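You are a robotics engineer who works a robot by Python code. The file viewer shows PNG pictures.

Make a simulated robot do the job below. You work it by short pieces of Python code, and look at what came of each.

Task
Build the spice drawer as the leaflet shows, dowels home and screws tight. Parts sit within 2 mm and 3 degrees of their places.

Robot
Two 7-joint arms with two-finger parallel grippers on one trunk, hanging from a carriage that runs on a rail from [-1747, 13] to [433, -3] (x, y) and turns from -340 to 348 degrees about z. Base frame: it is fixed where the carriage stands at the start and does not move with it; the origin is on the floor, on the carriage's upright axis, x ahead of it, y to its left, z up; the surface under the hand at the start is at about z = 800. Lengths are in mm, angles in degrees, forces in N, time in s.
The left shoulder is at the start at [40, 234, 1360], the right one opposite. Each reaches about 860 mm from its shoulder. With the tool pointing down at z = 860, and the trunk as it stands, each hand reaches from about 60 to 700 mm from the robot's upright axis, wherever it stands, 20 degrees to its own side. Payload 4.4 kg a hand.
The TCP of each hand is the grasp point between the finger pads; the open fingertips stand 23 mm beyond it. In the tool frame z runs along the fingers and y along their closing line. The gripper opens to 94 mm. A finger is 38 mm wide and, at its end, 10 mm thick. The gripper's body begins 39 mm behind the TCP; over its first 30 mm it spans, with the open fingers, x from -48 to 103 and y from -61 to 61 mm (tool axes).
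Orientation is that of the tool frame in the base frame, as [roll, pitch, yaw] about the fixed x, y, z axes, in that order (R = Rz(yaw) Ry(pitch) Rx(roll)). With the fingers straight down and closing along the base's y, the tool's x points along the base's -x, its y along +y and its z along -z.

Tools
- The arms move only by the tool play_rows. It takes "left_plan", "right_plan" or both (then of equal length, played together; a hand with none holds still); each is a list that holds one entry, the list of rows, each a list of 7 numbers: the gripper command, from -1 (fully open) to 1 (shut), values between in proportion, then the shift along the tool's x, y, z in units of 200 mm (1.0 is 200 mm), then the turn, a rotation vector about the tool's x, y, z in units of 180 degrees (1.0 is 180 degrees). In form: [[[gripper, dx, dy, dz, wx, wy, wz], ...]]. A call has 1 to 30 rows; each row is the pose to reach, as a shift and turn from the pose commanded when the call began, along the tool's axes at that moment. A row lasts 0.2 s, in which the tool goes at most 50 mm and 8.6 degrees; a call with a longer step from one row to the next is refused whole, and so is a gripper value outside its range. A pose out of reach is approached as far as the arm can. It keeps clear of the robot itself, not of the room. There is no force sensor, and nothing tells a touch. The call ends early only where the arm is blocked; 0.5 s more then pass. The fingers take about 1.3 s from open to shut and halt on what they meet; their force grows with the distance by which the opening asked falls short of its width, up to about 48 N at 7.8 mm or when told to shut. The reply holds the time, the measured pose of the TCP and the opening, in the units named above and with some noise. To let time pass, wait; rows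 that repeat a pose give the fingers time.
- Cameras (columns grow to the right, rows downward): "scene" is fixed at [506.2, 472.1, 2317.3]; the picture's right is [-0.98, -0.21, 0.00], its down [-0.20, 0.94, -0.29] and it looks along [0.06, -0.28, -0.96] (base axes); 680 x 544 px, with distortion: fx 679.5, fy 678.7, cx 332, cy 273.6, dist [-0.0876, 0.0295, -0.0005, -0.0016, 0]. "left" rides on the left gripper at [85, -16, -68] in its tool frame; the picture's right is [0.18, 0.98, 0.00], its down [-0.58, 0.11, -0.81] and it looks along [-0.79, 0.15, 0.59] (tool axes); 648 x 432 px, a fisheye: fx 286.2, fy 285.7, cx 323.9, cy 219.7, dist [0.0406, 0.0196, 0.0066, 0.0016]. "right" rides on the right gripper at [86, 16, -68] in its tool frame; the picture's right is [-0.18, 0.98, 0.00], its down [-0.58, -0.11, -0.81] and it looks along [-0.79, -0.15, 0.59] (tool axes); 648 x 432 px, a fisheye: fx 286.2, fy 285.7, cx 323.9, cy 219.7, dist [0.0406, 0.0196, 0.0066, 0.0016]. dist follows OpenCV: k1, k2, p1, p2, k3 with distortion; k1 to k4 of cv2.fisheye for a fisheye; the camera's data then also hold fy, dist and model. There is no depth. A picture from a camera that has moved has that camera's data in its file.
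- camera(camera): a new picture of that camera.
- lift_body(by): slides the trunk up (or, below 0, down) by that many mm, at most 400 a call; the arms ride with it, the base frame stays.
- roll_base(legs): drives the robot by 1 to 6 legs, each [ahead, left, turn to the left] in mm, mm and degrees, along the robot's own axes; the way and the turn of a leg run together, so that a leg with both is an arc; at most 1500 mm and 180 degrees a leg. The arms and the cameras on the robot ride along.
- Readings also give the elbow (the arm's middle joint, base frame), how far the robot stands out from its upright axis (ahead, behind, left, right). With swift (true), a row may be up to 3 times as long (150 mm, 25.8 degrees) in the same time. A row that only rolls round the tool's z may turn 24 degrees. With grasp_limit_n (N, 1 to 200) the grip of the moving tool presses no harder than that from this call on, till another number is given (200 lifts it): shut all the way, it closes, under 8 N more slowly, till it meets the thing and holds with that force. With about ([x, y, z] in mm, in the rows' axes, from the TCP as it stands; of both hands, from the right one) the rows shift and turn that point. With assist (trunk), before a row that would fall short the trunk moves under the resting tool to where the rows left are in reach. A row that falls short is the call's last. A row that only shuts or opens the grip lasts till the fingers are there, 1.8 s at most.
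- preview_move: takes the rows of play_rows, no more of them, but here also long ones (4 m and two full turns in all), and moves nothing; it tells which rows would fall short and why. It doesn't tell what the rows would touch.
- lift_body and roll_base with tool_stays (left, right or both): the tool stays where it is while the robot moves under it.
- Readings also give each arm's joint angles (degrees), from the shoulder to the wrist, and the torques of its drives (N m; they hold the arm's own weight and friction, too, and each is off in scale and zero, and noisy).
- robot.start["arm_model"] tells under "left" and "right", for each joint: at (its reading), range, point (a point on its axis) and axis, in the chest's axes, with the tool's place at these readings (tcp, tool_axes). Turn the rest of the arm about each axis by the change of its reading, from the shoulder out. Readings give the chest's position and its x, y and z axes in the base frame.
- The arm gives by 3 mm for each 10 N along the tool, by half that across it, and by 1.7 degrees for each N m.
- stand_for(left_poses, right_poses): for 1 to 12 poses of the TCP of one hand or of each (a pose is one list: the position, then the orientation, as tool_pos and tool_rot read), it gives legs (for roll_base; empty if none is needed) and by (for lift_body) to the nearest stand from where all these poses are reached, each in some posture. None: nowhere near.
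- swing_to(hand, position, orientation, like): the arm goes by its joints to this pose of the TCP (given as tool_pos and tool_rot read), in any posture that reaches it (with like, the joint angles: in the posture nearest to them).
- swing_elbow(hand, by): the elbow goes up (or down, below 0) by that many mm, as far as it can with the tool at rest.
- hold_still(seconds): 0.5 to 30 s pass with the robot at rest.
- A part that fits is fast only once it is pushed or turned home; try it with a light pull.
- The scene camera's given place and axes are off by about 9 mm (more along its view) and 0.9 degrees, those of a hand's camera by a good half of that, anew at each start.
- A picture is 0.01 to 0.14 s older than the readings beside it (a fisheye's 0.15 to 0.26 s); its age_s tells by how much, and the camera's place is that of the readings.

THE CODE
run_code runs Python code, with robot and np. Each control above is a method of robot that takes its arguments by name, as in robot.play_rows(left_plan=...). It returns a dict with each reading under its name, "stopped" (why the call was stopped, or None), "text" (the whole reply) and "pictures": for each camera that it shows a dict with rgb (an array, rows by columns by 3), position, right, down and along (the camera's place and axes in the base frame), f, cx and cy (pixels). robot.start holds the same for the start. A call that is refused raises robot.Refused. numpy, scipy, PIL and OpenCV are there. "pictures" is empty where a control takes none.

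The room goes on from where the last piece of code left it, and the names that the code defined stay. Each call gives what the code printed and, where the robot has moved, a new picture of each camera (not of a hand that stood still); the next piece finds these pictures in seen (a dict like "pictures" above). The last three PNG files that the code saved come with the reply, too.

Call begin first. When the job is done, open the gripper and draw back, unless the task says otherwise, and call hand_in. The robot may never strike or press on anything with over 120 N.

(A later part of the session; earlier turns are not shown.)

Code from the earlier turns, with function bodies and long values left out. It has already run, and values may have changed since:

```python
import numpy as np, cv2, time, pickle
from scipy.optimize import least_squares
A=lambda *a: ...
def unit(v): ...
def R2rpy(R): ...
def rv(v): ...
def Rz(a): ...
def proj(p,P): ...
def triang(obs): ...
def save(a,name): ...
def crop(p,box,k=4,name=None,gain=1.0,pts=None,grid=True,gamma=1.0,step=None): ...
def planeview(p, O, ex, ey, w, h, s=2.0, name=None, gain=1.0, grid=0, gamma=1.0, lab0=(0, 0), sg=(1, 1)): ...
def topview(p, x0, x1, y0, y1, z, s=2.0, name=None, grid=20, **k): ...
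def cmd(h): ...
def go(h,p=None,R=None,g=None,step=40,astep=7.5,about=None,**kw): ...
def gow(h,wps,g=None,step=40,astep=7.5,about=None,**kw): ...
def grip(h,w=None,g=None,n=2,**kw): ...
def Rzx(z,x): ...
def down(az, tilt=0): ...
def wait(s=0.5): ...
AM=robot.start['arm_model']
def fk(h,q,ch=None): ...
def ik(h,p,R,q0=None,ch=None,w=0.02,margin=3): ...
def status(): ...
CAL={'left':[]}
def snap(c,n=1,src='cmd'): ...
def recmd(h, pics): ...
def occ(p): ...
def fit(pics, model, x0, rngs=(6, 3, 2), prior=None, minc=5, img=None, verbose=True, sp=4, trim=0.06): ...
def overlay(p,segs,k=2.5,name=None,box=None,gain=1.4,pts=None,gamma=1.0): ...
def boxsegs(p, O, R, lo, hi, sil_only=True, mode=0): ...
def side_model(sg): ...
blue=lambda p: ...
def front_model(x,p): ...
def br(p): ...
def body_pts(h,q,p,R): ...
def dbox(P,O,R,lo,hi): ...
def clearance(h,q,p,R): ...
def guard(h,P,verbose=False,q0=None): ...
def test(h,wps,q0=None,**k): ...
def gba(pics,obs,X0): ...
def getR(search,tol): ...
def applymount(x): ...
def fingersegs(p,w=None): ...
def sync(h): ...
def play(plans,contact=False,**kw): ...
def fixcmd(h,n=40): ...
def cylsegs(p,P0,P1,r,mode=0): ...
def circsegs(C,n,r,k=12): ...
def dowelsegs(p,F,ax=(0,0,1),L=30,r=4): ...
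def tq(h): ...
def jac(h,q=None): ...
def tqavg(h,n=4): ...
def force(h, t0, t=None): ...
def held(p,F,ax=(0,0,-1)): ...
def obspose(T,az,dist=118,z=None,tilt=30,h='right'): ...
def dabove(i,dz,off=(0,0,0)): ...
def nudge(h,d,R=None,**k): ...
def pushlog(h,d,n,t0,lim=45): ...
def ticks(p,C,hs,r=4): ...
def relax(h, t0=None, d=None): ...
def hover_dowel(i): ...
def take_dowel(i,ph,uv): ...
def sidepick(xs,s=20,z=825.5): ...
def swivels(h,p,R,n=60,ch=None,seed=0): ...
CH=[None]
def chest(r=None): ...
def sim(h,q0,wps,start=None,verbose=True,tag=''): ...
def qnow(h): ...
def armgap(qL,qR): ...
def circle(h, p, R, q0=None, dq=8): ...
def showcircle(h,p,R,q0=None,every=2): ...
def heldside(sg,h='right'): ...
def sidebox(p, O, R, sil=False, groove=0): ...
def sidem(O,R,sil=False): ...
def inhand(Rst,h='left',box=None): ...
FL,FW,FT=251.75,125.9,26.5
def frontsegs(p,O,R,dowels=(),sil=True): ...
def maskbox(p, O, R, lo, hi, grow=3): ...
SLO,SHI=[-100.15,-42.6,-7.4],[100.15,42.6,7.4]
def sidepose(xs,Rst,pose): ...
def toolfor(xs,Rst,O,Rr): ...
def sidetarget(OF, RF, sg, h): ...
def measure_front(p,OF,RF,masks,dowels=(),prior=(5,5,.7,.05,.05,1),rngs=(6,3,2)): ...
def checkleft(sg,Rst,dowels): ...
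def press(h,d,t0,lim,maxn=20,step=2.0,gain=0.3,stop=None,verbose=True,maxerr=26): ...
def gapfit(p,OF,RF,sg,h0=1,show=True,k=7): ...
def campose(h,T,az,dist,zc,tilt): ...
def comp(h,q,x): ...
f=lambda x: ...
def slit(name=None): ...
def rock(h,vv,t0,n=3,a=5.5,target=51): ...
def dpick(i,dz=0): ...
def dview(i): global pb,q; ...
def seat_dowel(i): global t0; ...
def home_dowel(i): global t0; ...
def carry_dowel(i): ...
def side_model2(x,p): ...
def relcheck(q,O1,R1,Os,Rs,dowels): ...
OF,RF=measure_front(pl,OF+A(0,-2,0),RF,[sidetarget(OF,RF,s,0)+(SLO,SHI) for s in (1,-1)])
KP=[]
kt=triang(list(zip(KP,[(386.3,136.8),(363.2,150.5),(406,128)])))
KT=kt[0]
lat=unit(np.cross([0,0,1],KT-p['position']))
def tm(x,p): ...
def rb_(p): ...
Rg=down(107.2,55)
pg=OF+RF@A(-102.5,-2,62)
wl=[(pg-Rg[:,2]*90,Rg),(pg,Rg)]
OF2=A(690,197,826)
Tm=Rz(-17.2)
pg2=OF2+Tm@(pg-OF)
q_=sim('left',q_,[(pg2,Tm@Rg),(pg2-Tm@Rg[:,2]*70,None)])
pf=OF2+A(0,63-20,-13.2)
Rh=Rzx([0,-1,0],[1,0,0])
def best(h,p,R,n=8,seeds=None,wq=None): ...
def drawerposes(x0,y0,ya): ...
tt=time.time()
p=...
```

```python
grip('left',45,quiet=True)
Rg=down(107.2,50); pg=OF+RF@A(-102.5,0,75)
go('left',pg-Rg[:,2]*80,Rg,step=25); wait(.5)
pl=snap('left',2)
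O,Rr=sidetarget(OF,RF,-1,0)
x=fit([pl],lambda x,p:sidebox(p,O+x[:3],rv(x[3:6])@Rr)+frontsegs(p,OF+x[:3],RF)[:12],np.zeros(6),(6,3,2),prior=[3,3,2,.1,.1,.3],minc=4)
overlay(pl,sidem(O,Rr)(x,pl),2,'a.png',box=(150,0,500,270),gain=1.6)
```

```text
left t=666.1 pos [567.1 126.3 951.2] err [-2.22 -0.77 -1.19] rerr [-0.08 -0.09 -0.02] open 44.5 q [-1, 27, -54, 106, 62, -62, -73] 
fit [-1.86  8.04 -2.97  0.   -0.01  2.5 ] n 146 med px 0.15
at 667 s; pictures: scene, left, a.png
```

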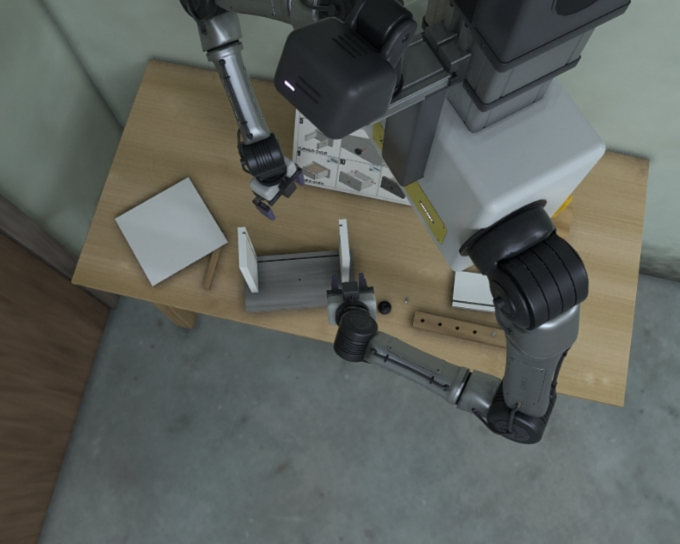

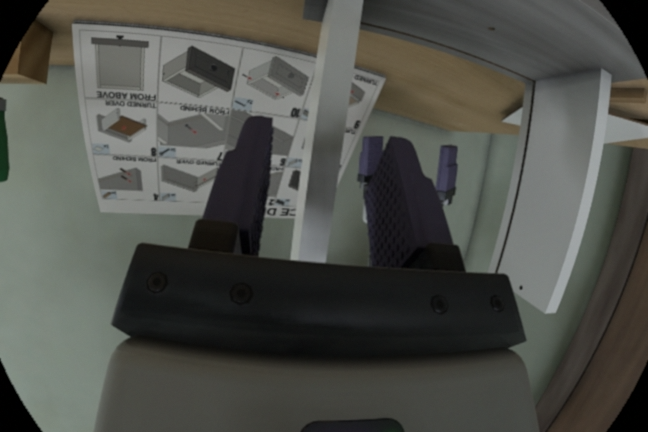

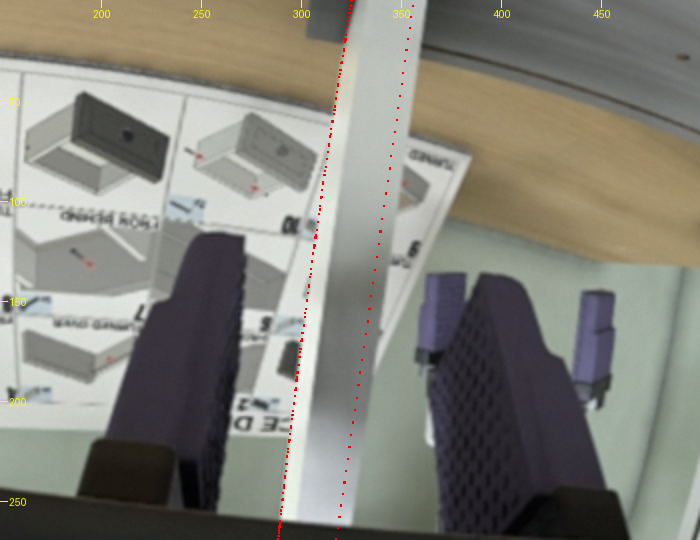

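```python
status()
import inspect,os
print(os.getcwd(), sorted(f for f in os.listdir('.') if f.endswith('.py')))
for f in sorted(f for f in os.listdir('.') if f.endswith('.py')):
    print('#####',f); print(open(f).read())
```

```text
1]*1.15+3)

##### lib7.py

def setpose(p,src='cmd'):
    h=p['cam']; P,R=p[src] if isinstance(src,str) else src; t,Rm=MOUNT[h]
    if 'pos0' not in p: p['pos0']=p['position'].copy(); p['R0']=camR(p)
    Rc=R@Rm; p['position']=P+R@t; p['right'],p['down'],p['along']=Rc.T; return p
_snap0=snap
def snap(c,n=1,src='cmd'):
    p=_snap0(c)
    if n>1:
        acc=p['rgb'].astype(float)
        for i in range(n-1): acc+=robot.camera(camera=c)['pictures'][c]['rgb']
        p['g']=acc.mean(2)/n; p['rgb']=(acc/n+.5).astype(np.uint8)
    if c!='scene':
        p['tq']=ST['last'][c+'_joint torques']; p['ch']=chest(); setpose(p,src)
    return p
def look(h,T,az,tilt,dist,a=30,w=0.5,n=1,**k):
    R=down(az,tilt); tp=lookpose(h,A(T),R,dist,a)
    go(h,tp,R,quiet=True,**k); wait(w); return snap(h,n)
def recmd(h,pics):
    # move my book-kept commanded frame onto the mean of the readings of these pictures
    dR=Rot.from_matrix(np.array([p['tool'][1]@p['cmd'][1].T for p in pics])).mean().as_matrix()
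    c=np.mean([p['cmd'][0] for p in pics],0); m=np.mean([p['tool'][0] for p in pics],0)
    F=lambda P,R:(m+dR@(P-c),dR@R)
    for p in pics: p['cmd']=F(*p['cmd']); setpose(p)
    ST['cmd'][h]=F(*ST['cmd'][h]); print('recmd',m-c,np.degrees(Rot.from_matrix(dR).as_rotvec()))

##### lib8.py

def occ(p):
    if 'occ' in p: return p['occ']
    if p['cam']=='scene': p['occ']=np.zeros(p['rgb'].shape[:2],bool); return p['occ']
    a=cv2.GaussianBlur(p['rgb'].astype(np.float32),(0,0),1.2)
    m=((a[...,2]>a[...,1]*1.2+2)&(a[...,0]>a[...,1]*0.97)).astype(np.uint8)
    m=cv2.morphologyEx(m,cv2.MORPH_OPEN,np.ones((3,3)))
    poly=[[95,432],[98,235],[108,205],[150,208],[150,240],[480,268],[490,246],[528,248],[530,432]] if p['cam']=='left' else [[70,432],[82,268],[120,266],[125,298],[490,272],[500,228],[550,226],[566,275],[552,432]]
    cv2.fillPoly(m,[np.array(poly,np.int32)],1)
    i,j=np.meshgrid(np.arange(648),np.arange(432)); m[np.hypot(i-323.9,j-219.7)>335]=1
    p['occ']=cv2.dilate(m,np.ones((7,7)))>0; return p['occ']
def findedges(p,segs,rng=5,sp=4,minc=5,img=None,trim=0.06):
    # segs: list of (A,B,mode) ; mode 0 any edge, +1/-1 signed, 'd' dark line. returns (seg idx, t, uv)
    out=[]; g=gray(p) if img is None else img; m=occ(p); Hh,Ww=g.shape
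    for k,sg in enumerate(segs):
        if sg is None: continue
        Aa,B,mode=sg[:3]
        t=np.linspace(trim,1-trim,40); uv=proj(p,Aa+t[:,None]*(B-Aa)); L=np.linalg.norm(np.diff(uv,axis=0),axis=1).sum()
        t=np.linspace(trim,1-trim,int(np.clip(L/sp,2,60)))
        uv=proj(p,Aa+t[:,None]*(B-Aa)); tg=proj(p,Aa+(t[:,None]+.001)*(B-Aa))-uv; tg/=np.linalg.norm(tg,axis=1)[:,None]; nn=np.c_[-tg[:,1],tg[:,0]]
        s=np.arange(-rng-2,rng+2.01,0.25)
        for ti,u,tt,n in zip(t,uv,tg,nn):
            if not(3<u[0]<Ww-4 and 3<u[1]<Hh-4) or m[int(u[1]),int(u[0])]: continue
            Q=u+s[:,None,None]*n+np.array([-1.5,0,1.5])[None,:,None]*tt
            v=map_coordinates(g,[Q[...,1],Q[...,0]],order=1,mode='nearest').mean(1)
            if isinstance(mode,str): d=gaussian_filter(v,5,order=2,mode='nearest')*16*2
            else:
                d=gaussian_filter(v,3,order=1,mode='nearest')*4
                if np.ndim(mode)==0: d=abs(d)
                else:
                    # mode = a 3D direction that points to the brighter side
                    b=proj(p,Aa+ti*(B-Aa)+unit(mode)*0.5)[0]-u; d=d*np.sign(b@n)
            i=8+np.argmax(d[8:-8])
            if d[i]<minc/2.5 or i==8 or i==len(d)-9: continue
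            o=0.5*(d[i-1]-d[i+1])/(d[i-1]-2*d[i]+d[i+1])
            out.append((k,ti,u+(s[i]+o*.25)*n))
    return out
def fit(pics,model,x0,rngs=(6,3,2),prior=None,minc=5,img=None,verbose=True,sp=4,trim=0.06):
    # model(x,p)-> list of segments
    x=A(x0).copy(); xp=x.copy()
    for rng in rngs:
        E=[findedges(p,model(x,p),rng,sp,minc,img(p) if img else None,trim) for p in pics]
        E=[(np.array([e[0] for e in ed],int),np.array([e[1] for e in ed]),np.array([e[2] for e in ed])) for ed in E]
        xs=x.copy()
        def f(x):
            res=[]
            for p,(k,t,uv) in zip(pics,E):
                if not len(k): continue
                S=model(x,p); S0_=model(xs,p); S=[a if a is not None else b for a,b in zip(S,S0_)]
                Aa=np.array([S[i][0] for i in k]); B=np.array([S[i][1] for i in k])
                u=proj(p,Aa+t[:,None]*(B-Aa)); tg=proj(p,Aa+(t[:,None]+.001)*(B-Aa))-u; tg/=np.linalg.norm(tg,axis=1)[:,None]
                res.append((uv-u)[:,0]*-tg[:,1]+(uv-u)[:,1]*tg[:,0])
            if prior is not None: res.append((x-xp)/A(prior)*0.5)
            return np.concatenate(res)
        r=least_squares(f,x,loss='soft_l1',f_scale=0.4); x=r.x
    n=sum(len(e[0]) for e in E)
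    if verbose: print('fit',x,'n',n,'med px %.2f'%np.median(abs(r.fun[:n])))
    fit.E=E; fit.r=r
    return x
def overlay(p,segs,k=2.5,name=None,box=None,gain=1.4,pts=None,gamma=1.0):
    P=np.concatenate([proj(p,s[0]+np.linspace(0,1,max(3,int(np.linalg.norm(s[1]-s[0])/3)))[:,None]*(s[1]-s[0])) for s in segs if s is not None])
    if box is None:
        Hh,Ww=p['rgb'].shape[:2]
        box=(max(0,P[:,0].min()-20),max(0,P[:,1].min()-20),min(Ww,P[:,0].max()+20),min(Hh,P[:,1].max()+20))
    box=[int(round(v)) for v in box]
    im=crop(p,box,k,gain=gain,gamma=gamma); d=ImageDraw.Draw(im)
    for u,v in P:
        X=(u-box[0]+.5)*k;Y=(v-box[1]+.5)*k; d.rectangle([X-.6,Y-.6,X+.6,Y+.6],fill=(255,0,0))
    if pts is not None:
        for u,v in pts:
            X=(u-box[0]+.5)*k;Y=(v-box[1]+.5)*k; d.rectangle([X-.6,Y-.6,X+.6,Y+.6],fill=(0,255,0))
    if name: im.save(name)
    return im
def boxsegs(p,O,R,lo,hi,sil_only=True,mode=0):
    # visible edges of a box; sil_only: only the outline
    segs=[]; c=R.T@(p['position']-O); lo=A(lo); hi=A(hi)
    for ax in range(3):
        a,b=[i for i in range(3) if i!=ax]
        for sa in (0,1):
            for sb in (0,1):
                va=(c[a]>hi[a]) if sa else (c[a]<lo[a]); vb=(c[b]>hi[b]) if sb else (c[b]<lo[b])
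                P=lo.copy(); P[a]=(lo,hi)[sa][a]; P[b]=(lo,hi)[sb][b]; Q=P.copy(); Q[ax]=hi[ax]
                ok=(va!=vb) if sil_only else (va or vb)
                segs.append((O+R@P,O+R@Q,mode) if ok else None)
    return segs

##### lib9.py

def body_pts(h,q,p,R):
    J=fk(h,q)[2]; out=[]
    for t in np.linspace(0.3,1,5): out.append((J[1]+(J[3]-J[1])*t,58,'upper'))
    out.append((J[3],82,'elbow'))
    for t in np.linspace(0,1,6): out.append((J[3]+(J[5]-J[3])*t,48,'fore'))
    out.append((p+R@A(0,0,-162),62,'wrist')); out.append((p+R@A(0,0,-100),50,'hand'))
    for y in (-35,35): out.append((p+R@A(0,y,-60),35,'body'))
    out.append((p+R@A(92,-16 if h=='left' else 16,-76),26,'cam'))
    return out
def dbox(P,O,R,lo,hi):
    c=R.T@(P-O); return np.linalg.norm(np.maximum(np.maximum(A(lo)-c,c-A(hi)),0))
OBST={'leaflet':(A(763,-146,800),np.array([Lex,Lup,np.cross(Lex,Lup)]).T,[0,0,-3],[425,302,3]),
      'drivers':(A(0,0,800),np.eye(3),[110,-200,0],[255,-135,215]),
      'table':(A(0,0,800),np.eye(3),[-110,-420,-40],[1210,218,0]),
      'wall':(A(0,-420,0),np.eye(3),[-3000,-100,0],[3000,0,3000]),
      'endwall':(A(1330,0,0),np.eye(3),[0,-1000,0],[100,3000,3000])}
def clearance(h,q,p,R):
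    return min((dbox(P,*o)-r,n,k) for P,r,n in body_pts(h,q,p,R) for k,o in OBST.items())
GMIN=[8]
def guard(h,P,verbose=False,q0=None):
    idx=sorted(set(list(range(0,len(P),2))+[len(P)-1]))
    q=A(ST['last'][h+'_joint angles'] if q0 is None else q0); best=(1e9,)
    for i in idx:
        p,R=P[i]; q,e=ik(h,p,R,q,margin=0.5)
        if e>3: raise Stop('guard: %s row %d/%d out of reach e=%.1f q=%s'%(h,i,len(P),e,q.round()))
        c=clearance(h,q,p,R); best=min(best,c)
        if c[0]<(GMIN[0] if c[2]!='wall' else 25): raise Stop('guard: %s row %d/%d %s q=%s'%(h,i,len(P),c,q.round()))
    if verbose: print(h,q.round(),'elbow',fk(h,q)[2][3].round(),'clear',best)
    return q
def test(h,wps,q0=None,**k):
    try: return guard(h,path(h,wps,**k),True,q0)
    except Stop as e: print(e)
at 667 s; pictures: none, as the robot has not moved
```

```python
import os
status()
ps=snap('scene',3); pl=snap('left',2)
topview(ps,-50,1250,-420,330,810,s=1.0,name='a.png',grid=50,gain=1.2)
save(pl['rgb'],'b.png')
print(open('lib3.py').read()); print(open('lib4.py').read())
print({h:AM[h]['range'] for h in AM})
```

```text
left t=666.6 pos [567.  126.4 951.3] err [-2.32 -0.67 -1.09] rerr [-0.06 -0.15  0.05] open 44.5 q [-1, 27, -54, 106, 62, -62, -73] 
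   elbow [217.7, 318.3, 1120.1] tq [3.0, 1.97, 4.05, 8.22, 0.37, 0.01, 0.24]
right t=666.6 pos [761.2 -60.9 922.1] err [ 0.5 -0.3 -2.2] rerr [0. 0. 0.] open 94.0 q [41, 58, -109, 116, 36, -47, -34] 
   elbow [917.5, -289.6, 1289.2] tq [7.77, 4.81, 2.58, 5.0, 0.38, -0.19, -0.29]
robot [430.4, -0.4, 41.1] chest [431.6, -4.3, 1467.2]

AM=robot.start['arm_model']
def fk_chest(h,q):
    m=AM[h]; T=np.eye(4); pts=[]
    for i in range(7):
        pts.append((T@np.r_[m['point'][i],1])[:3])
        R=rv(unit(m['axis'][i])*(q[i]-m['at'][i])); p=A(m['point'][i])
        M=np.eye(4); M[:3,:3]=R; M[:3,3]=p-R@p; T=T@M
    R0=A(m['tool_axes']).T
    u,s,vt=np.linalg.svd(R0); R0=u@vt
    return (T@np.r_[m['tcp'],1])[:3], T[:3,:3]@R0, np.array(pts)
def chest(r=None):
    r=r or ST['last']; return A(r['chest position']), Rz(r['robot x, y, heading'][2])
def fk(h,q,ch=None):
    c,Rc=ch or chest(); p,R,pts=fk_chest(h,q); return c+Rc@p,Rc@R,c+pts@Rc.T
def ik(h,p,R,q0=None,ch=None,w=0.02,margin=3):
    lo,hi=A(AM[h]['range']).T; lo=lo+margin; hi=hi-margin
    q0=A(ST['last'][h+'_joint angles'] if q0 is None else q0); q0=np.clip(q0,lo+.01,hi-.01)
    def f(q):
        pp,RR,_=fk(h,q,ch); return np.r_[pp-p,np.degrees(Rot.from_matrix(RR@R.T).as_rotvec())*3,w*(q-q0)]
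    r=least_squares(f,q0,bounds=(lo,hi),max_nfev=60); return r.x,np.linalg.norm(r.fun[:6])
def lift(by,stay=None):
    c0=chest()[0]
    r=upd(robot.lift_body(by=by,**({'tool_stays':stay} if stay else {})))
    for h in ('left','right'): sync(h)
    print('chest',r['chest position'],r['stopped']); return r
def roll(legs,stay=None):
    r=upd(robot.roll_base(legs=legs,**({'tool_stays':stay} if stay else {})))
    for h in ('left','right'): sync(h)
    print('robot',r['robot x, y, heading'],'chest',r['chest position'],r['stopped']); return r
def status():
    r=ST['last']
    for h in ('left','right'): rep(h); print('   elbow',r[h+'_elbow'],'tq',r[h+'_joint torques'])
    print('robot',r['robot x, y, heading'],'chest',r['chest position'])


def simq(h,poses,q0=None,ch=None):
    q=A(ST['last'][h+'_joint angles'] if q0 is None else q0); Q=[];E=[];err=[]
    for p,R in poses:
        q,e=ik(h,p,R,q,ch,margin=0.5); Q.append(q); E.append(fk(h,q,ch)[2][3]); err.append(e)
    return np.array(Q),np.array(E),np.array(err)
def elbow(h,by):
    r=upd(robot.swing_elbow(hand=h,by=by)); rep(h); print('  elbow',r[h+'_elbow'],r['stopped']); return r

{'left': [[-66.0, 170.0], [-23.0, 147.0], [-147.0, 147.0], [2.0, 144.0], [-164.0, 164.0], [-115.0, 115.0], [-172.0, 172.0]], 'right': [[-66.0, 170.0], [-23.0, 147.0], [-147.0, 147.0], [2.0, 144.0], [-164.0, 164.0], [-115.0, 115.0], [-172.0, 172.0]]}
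at 667 s; pictures: a.png, b.png
```

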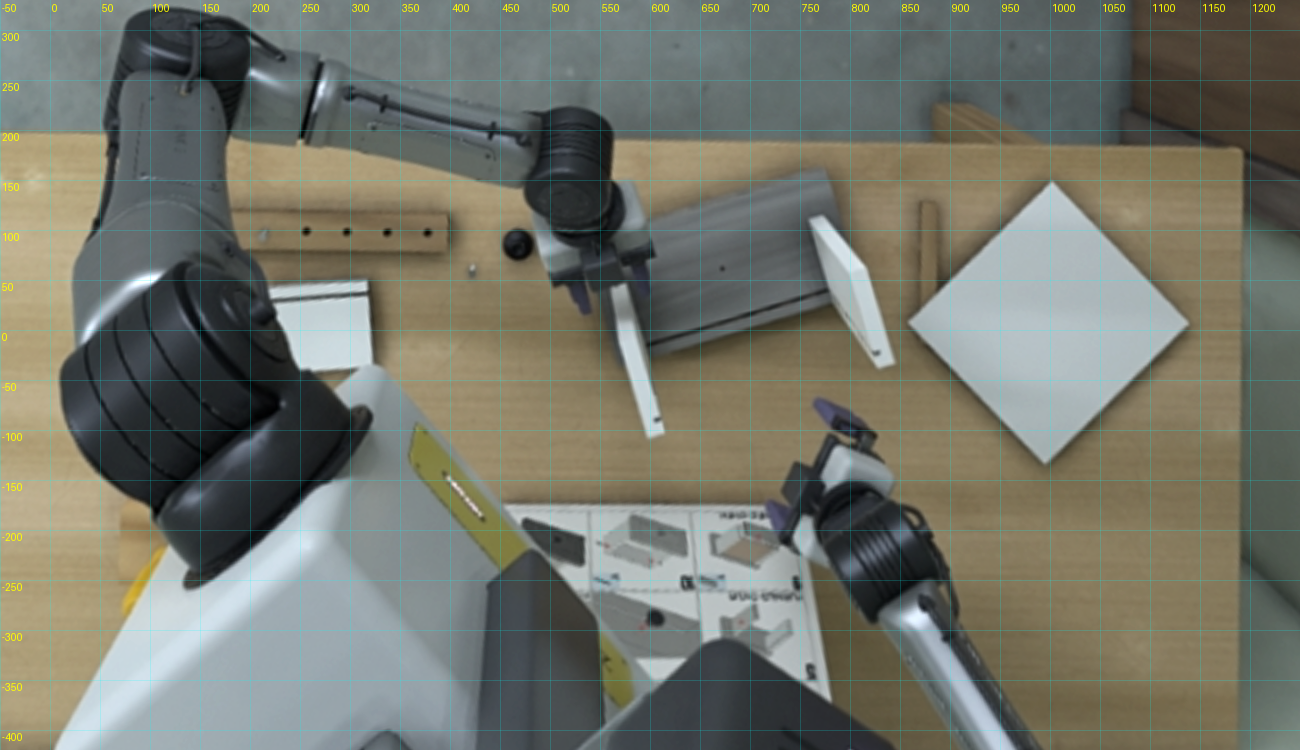

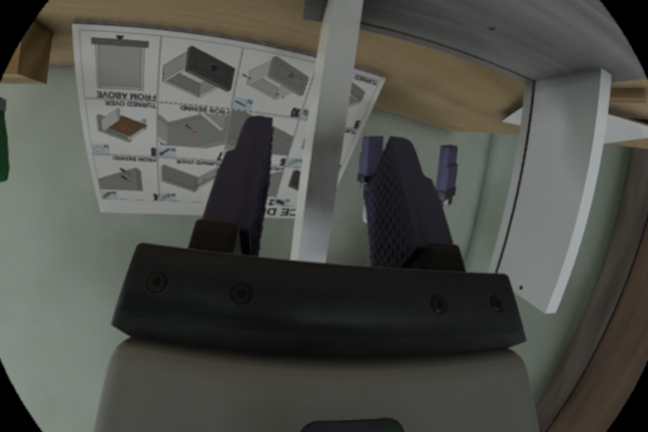

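```python
fixcmd('left',12)
print(pg,OF,R2rpy(RF),cmd('left')[0])
go('left',pg,Rg,step=20)
wait(0.5); p=snap('left',2)
S=fingersegs(p) if 0 else []
Os,Rs=sidetarget(OF,RF,-1,0)[:2]
print(Os,Rs)
S=boxsegs(p,Os,Rs,SLO,SHI,False)+frontsegs(p,OF,RF)
overlay(p,S,2,'a.png',box=(0,0,648,432))
```

```text
fixcmd left 8 [-1.98 -0.36 -1.47] [-0.08  0.04 -0.13]
[587.44  68.52 900.96] [685.35  98.8  825.95] [-0.02  0.01 17.2 ] [567.23 126.61 950.95]
left t=668.5 pos [588.8  68.5 901.5] err [ 1.36 -0.02  0.54] rerr [-0.06 -0.15  0.05] open 44.5 q [-1, 18, -59, 94, 58, -56, -76] 
[593.41  49.24 926.12] [[-0.   -0.3   0.96]
 [-0.    0.96  0.3 ]
 [-1.   -0.   -0.  ]]
at 669 s; pictures: scene, left, a.png
```

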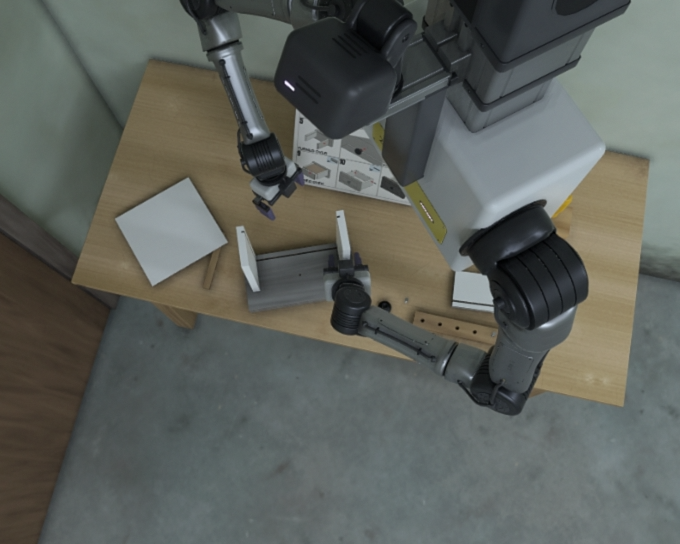

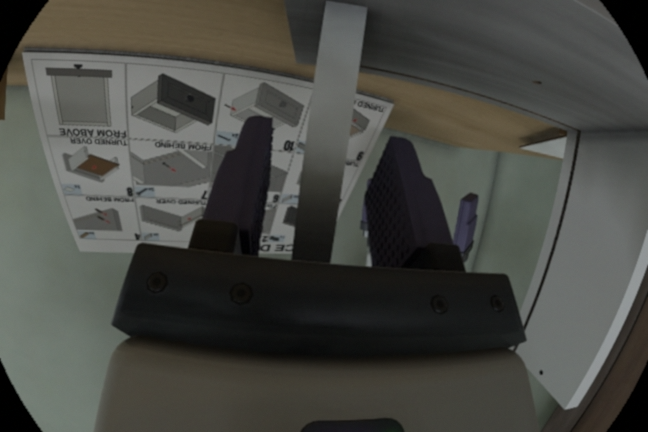

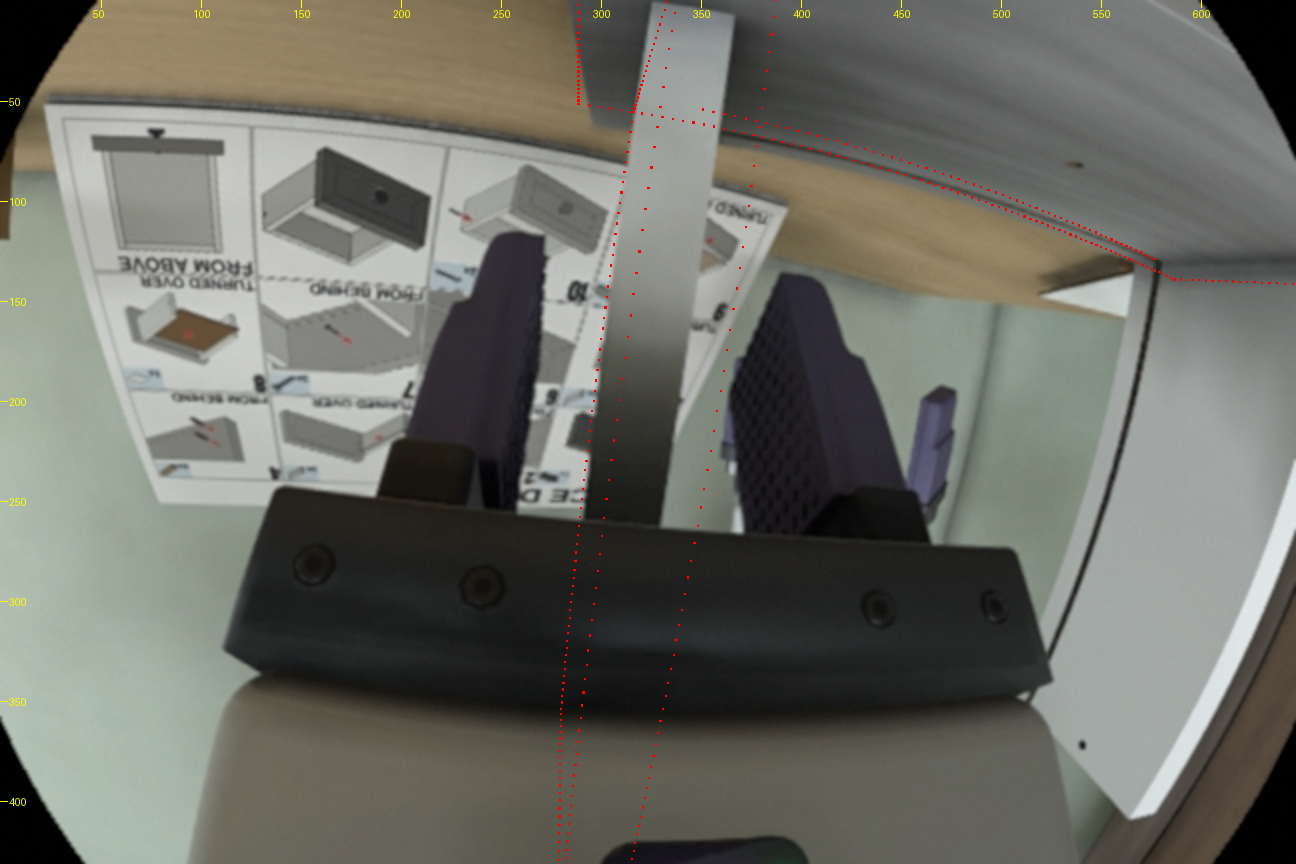

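```python
def asm_pts():
    return {'hole':A(0,0.1,0),'Bhole':A(95.1,-62.95+50.3,200.3-7.5),'Btop_in_rear':A(95.1,22.3,200.3),'Btop_out_rear':A(109.9,22.3,200.3),'Bbot_in_rear':A(95.1,-62.95,200.3),
      'Bbot_in_front':A(95.1,-62.95,0),'Atop_out_front':A(-109.9,22.3,0),'Atop_in_front':A(-95.1,22.3,0),'Fcorner':A(-125.9,-62.95,0)}
for k,v in asm_pts().items(): print(k,proj(p,OF+RF@v)[0],proj(pl,OF+RF@v)[0])
crop(p,(420,40,648,432),3,'a.png',gain=1.6)
crop(pl,(420,0,648,340),3,'b.png',gain=1.6)
print(p['position'],p['pos0'],p['cmd'][0])
```

```text
hole [552.64  79.89] [486.59  25.96]
Bhole [542.46 374.34] [518.05 286.29]
Btop_in_rear [568.28 411.01] [541.94 312.25]
Btop_out_rear [579.48 406.84] [552.58 311.34]
Bbot_in_rear [503.57 346.78] [484.41 272.33]
Bbot_in_front [566.37 130.03] [522.4   81.53]
Atop_out_front [342.22 -28.31] [334.28 -43.42]
Atop_in_front [389.22 -17.03] [361.51 -37.54]
Fcorner [288.73  51.57] [298.52  17.59]
[542.56 163.96 883.19] [541.6 166.5 880.6] [587.44  68.52 900.96]
at 669 s; pictures: a.png, b.png
```

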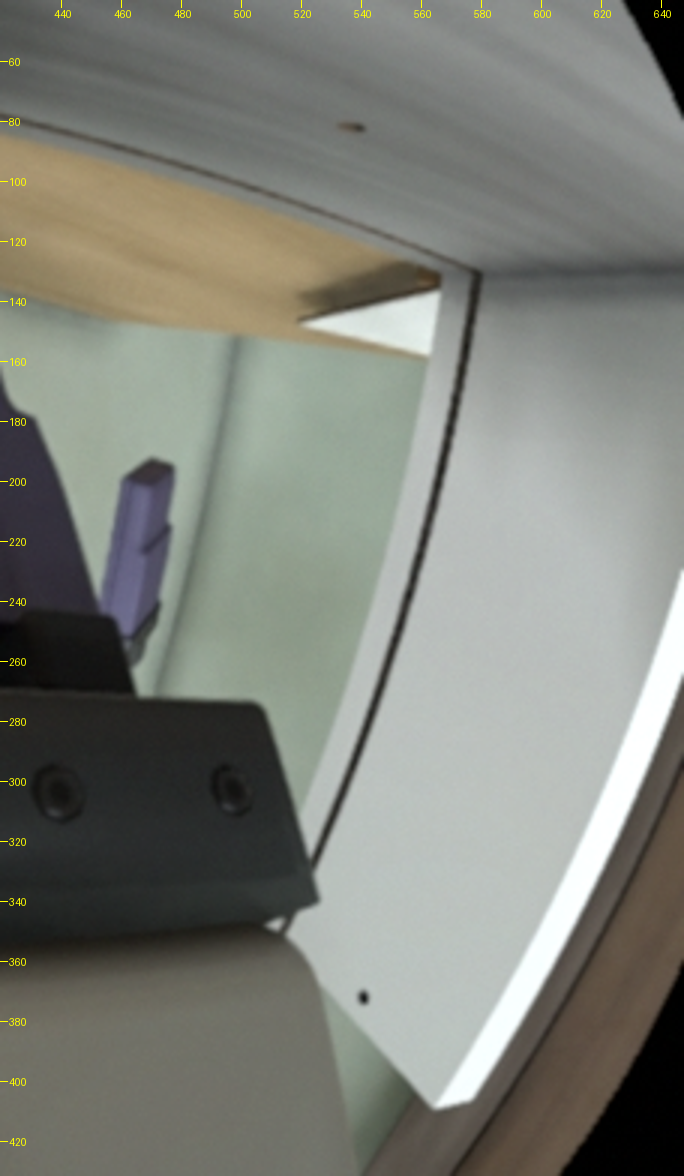

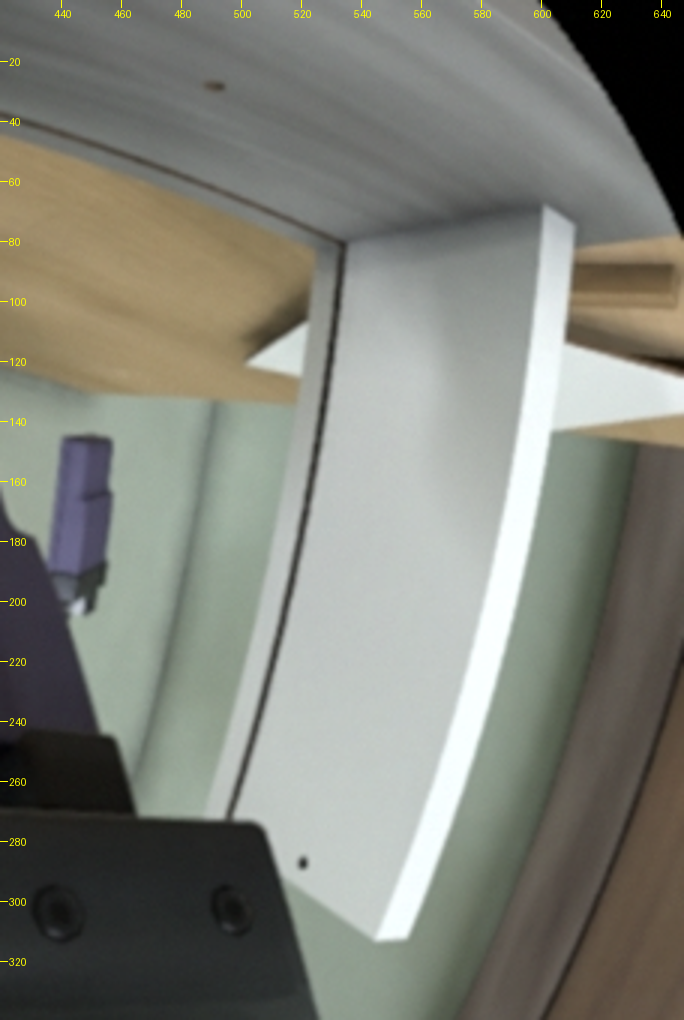

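```python
def fitpts(obs,O0,R0,free=(0,1,5)):
    # obs: (pic, local point, uv)
    def pose(x):
        y=np.zeros(6); y[list(free)]=x; return O0+y[:3], rv(y[3:])@R0
    f=lambda x:np.concatenate([proj(p,pose(x)[0]+pose(x)[1]@A(L))[0]-A(uv) for p,L,uv in obs])
    r=least_squares(f,np.zeros(len(free))); print('fitpts',r.x,r.fun.round(1)); return pose(r.x)
P_=asm_pts()
O1,R1=fitpts([(p,P_['hole'],(536.5,82)),(p,P_['Bhole'],(540.3,372)),(p,P_['Btop_in_rear'],(565,409)),(p,P_['Atop_in_front'],(367,7)),(p,P_['Fcorner'],(296,62))],OF,RF)
def asmsegs(p,O,R,sil=False):
    S=boxsegs(p,O,R,[-FL/2,-FW/2,-FT],[FL/2,FW/2,0],sil)
    for s in (-1,1): S+=boxsegs(p,O,R,[s*102.5-7.4,-62.95,0],[s*102.5+7.4,22.25,200.3],sil)
    return S
print(O1,R2rpy(R1))
overlay(p,asmsegs(p,O1,R1),2,'a.png',box=(0,0,648,432))
print(R1.T@(cmd('left')[0]-O1))
```

```text
fitpts [ 2.31 -9.99  4.68] [-0.   0.5  0.2  0.5 -1.4  0.5  0.3 -0.5  0.2  0.7]
[687.66  88.8  825.95] [-0.02  0.01 21.88]
[-100.57   18.49   75.01]
at 669 s; pictures: a.png
```

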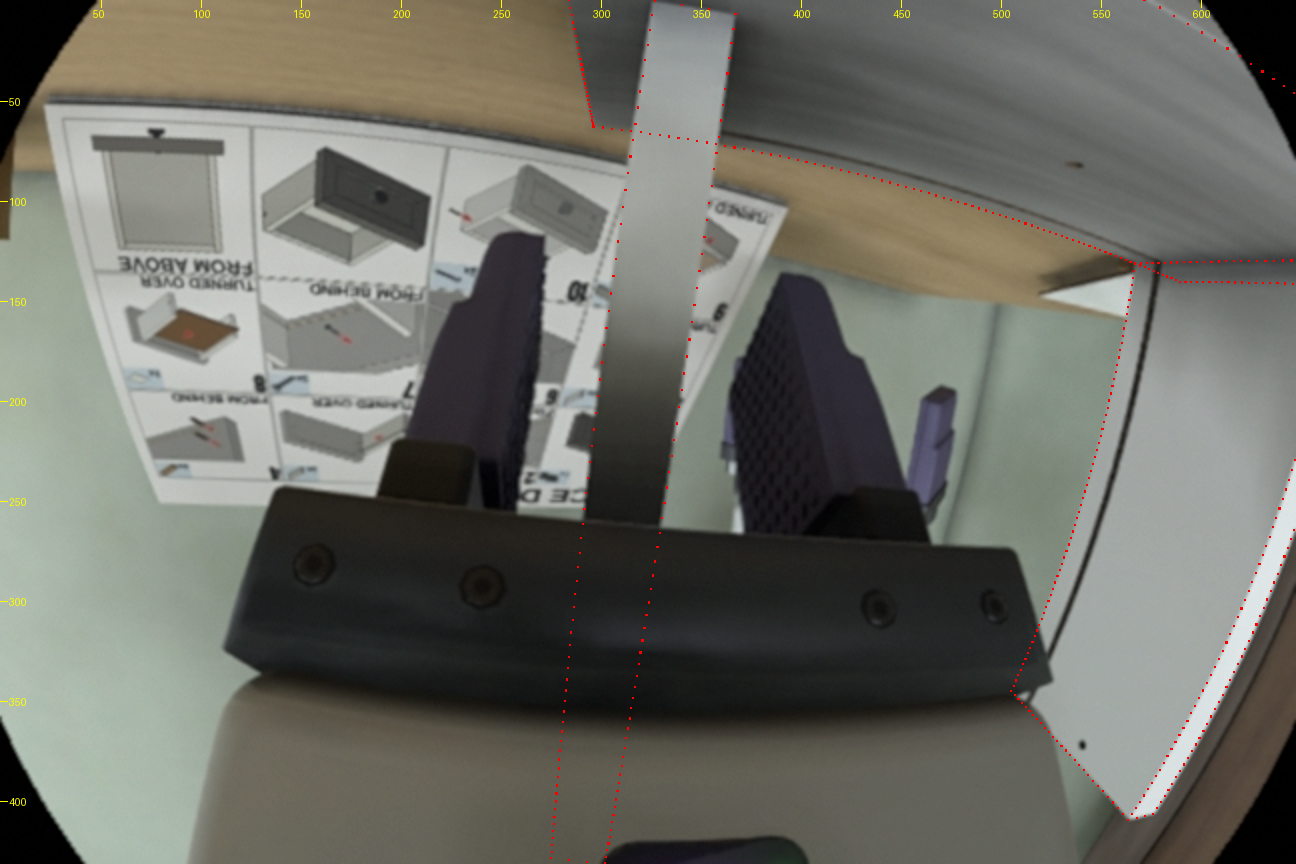

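```python
OF,RF=O1,Rz(21.88)
Rg=down(111.88,50); pg=OF+RF@A(-102.5,21,75)
nudge('left',pg-cmd('left')[0],R=Rg)
grip('left',g=1,grasp_limit_n=200)
wait(0.5); p=snap('left',2)
x=fit([p],lambda x,p:asmsegs(p,OF+A(x[0],x[1],0),Rz(x[2])@RF,True),[0,0,0],rngs=(5,3,2))
OF=OF+A(x[0],x[1],0); RF=Rz(x[2])@RF
overlay(p,asmsegs(p,OF,RF),2,'a.png',box=(0,0,648,432))
pc,Rc=cmd('left'); HOLD=(Rc.T@(OF-pc),Rc.T@RF)
def toolat(O,R,H): Rt=R@H[1].T; return O-Rt@H[0],Rt
T1=toolat(A(655,197,OF[2]),Rz(0),HOLD); print(T1[0]); test('left',[T1])
```

```text
left t=669.7 pos [584.9  69.9 902.4] err [ 0.18 -0.19  1.45] rerr [-0.07 -0.1  -0.1 ] open 44.5 q [-4, 19, -57, 96, 56, -54, -74] 
left t=670.9 pos [584.8  70.2 902.2] err [0.08 0.11 1.25] rerr [-0.07 -0.1  -0.1 ] open 14.8 q [-4, 19, -57, 96, 56, -54, -74] 
fit [0.11 0.26 0.09] n 199 med px 0.23
[552.34 217.96 900.95]
left [   9.   30.  -55.   90.   78.  -73. -100.] elbow [ 254.  367. 1135.] clear (np.float64(53.32254856194049), 'cam', 'table')
at 671 s; pictures: scene, left, a.png
```

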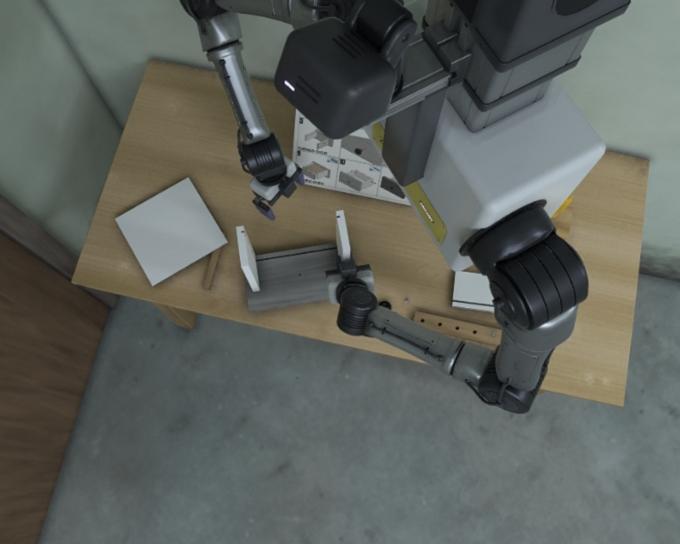

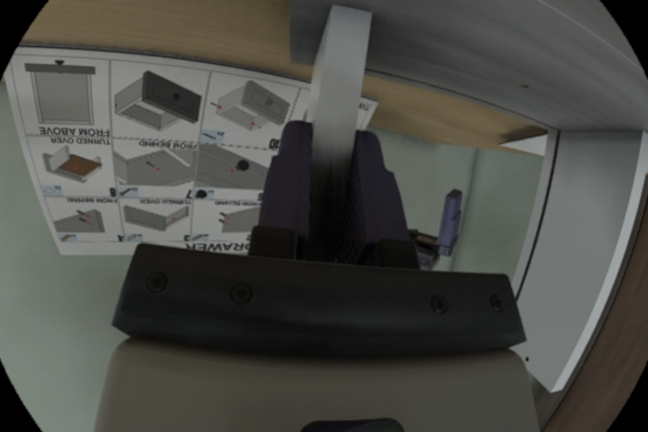

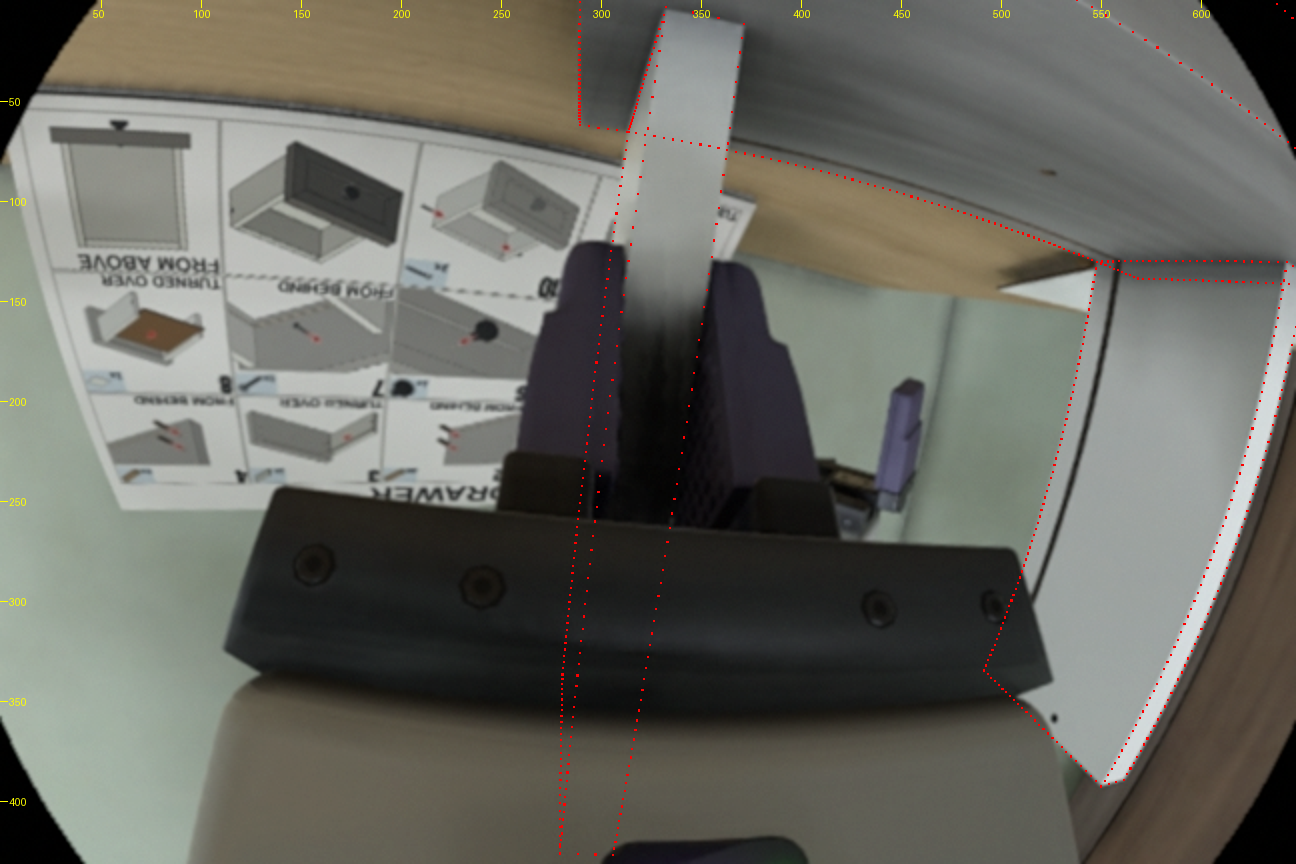

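```python
Tm=toolat(A(663,170,OF[2]),Rz(4),HOLD)
go('left',*Tm,step=10,astep=2)
wait(0.5); p=snap('left',2)
pc,Rc=cmd('left'); O,R=pc+Rc@HOLD[0],Rc@HOLD[1]
x=fit([p],lambda x,p:asmsegs(p,O+A(x[0],x[1],0),Rz(x[2])@R,True),[0,0,0],rngs=(5,3,2))
O=O+A(x[0],x[1],0); R=Rz(x[2])@R; print(O,R2rpy(R))
overlay(p,asmsegs(p,O,R)+[(A(300,218,800),A(1000,218,800))],2,'a.png',box=(0,0,648,432))
ps=snap('scene',2); topview(ps,350,1000,-100,330,800,s=2.0,name='b.png',grid=50,gain=1.2)
```

```text
left t=674.2 pos [560.6 183.5 901.6] err [ 1.48 -0.25  0.65] rerr [-0.1  -0.01 -0.21] open 14.7 q [7, 28, -56, 92, 75, -69, -94] 
fit [ 0.07 -0.5  -0.15] n 207 med px 0.20
[663.07 169.5  825.95] [0.   0.   3.85]
at 675 s; pictures: scene, left, a.png, b.png
```

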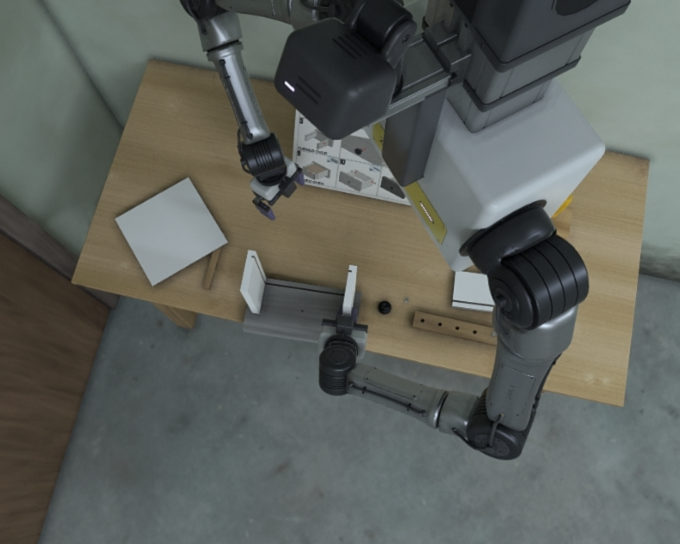

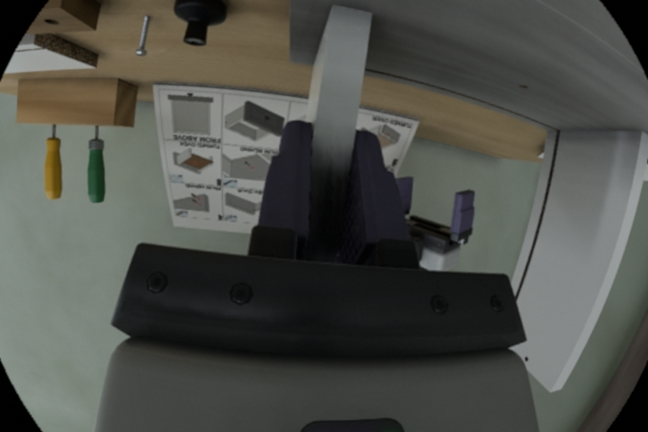

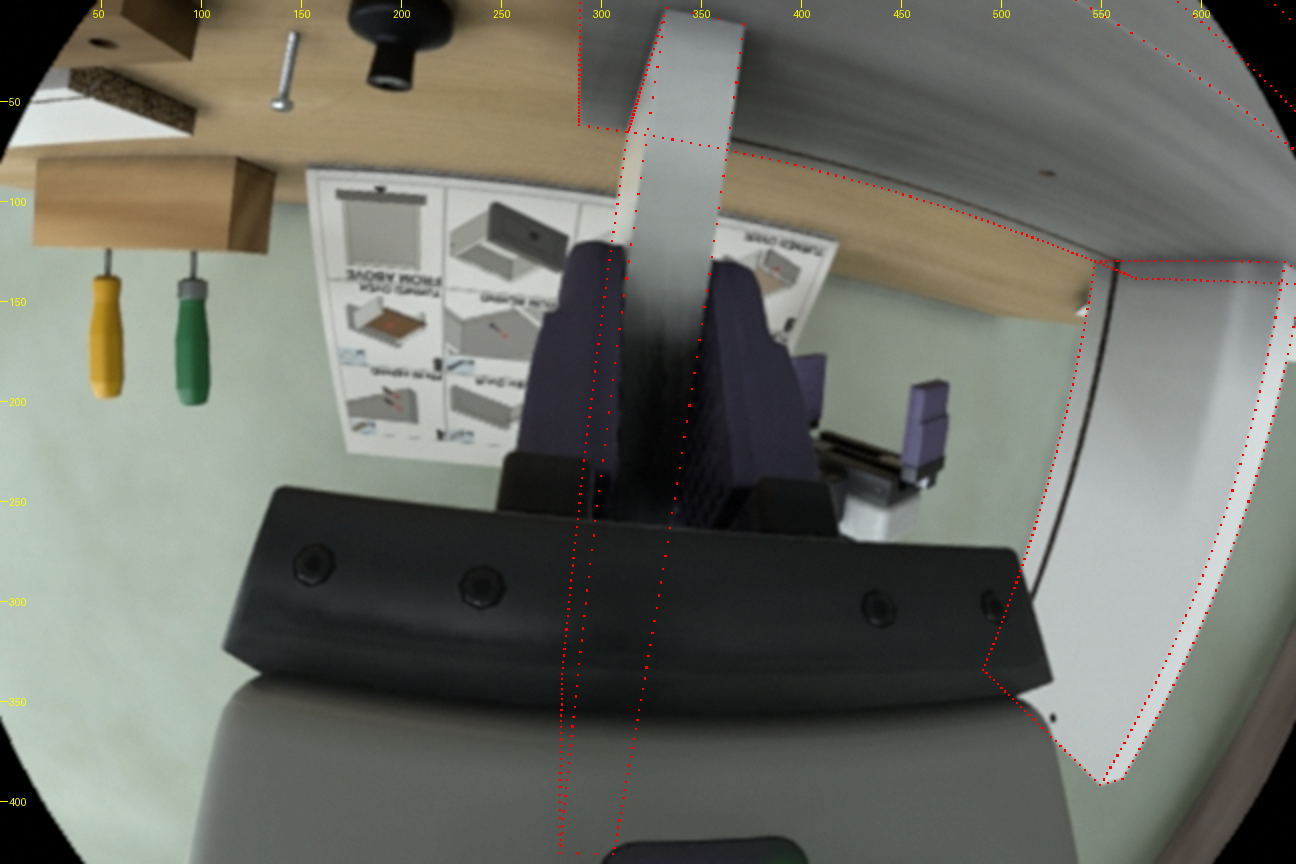

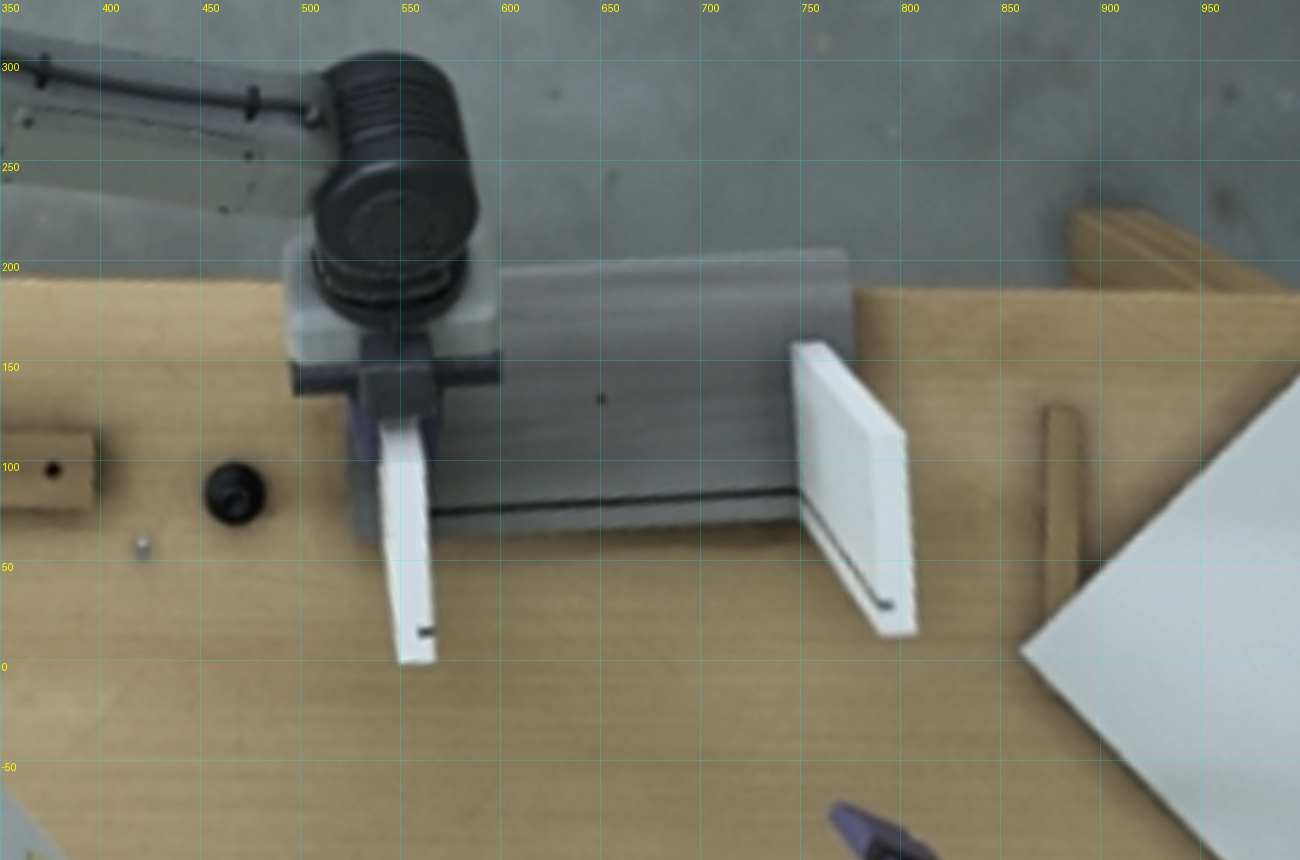

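```python
go('left',*toolat(A(655,198,OF[2]),Rz(0),HOLD),step=8,astep=2)
grip('left',45)
pc,Rc=cmd('left'); OF,RF=pc+Rc@HOLD[0],Rc@HOLD[1]
go('left',pc-Rc[:,2]*90,Rc,step=25)
wait(0.5); p=snap('left',2)
x=fit([p],lambda x,p:asmsegs(p,OF+A(x[0],x[1],0),Rz(x[2])@RF,True),[0,0,0],rngs=(4,3,2))
OF=OF+A(x[0],x[1],0); RF=Rz(x[2])@RF; print(OF,R2rpy(RF))
overlay(p,asmsegs(p,OF,RF)+[(A(300,218,800),A(1000,218,800))],2,'a.png',box=(0,0,648,432))
```

```text
left t=676.1 pos [554.  217.1 902.3] err [ 1.66 -1.86  1.35] rerr [-0.1   0.   -0.51] open 14.7 q [10, 30, -56, 90, 78, -73, -100] 
left t=677.2 pos [552.6 219.1 901.1] err [0.26 0.14 0.15] rerr [-0.1   0.    0.09] open 44.7 q [10, 30, -56, 90, 78, -72, -100] 
left t=678.5 pos [552.7 287.5 958.7] err [ 0.25 -0.41 -0.1 ] rerr [ 0.1  -0.    0.09] open 44.7 q [14, 36, -52, 96, 85, -79, -98] 
fit [ 0.18 -1.54 -0.92] n 266 med px 0.13
[655.18 196.46 825.95] [ 0.    0.   -0.92]
at 679 s; pictures: scene, left, a.png
```

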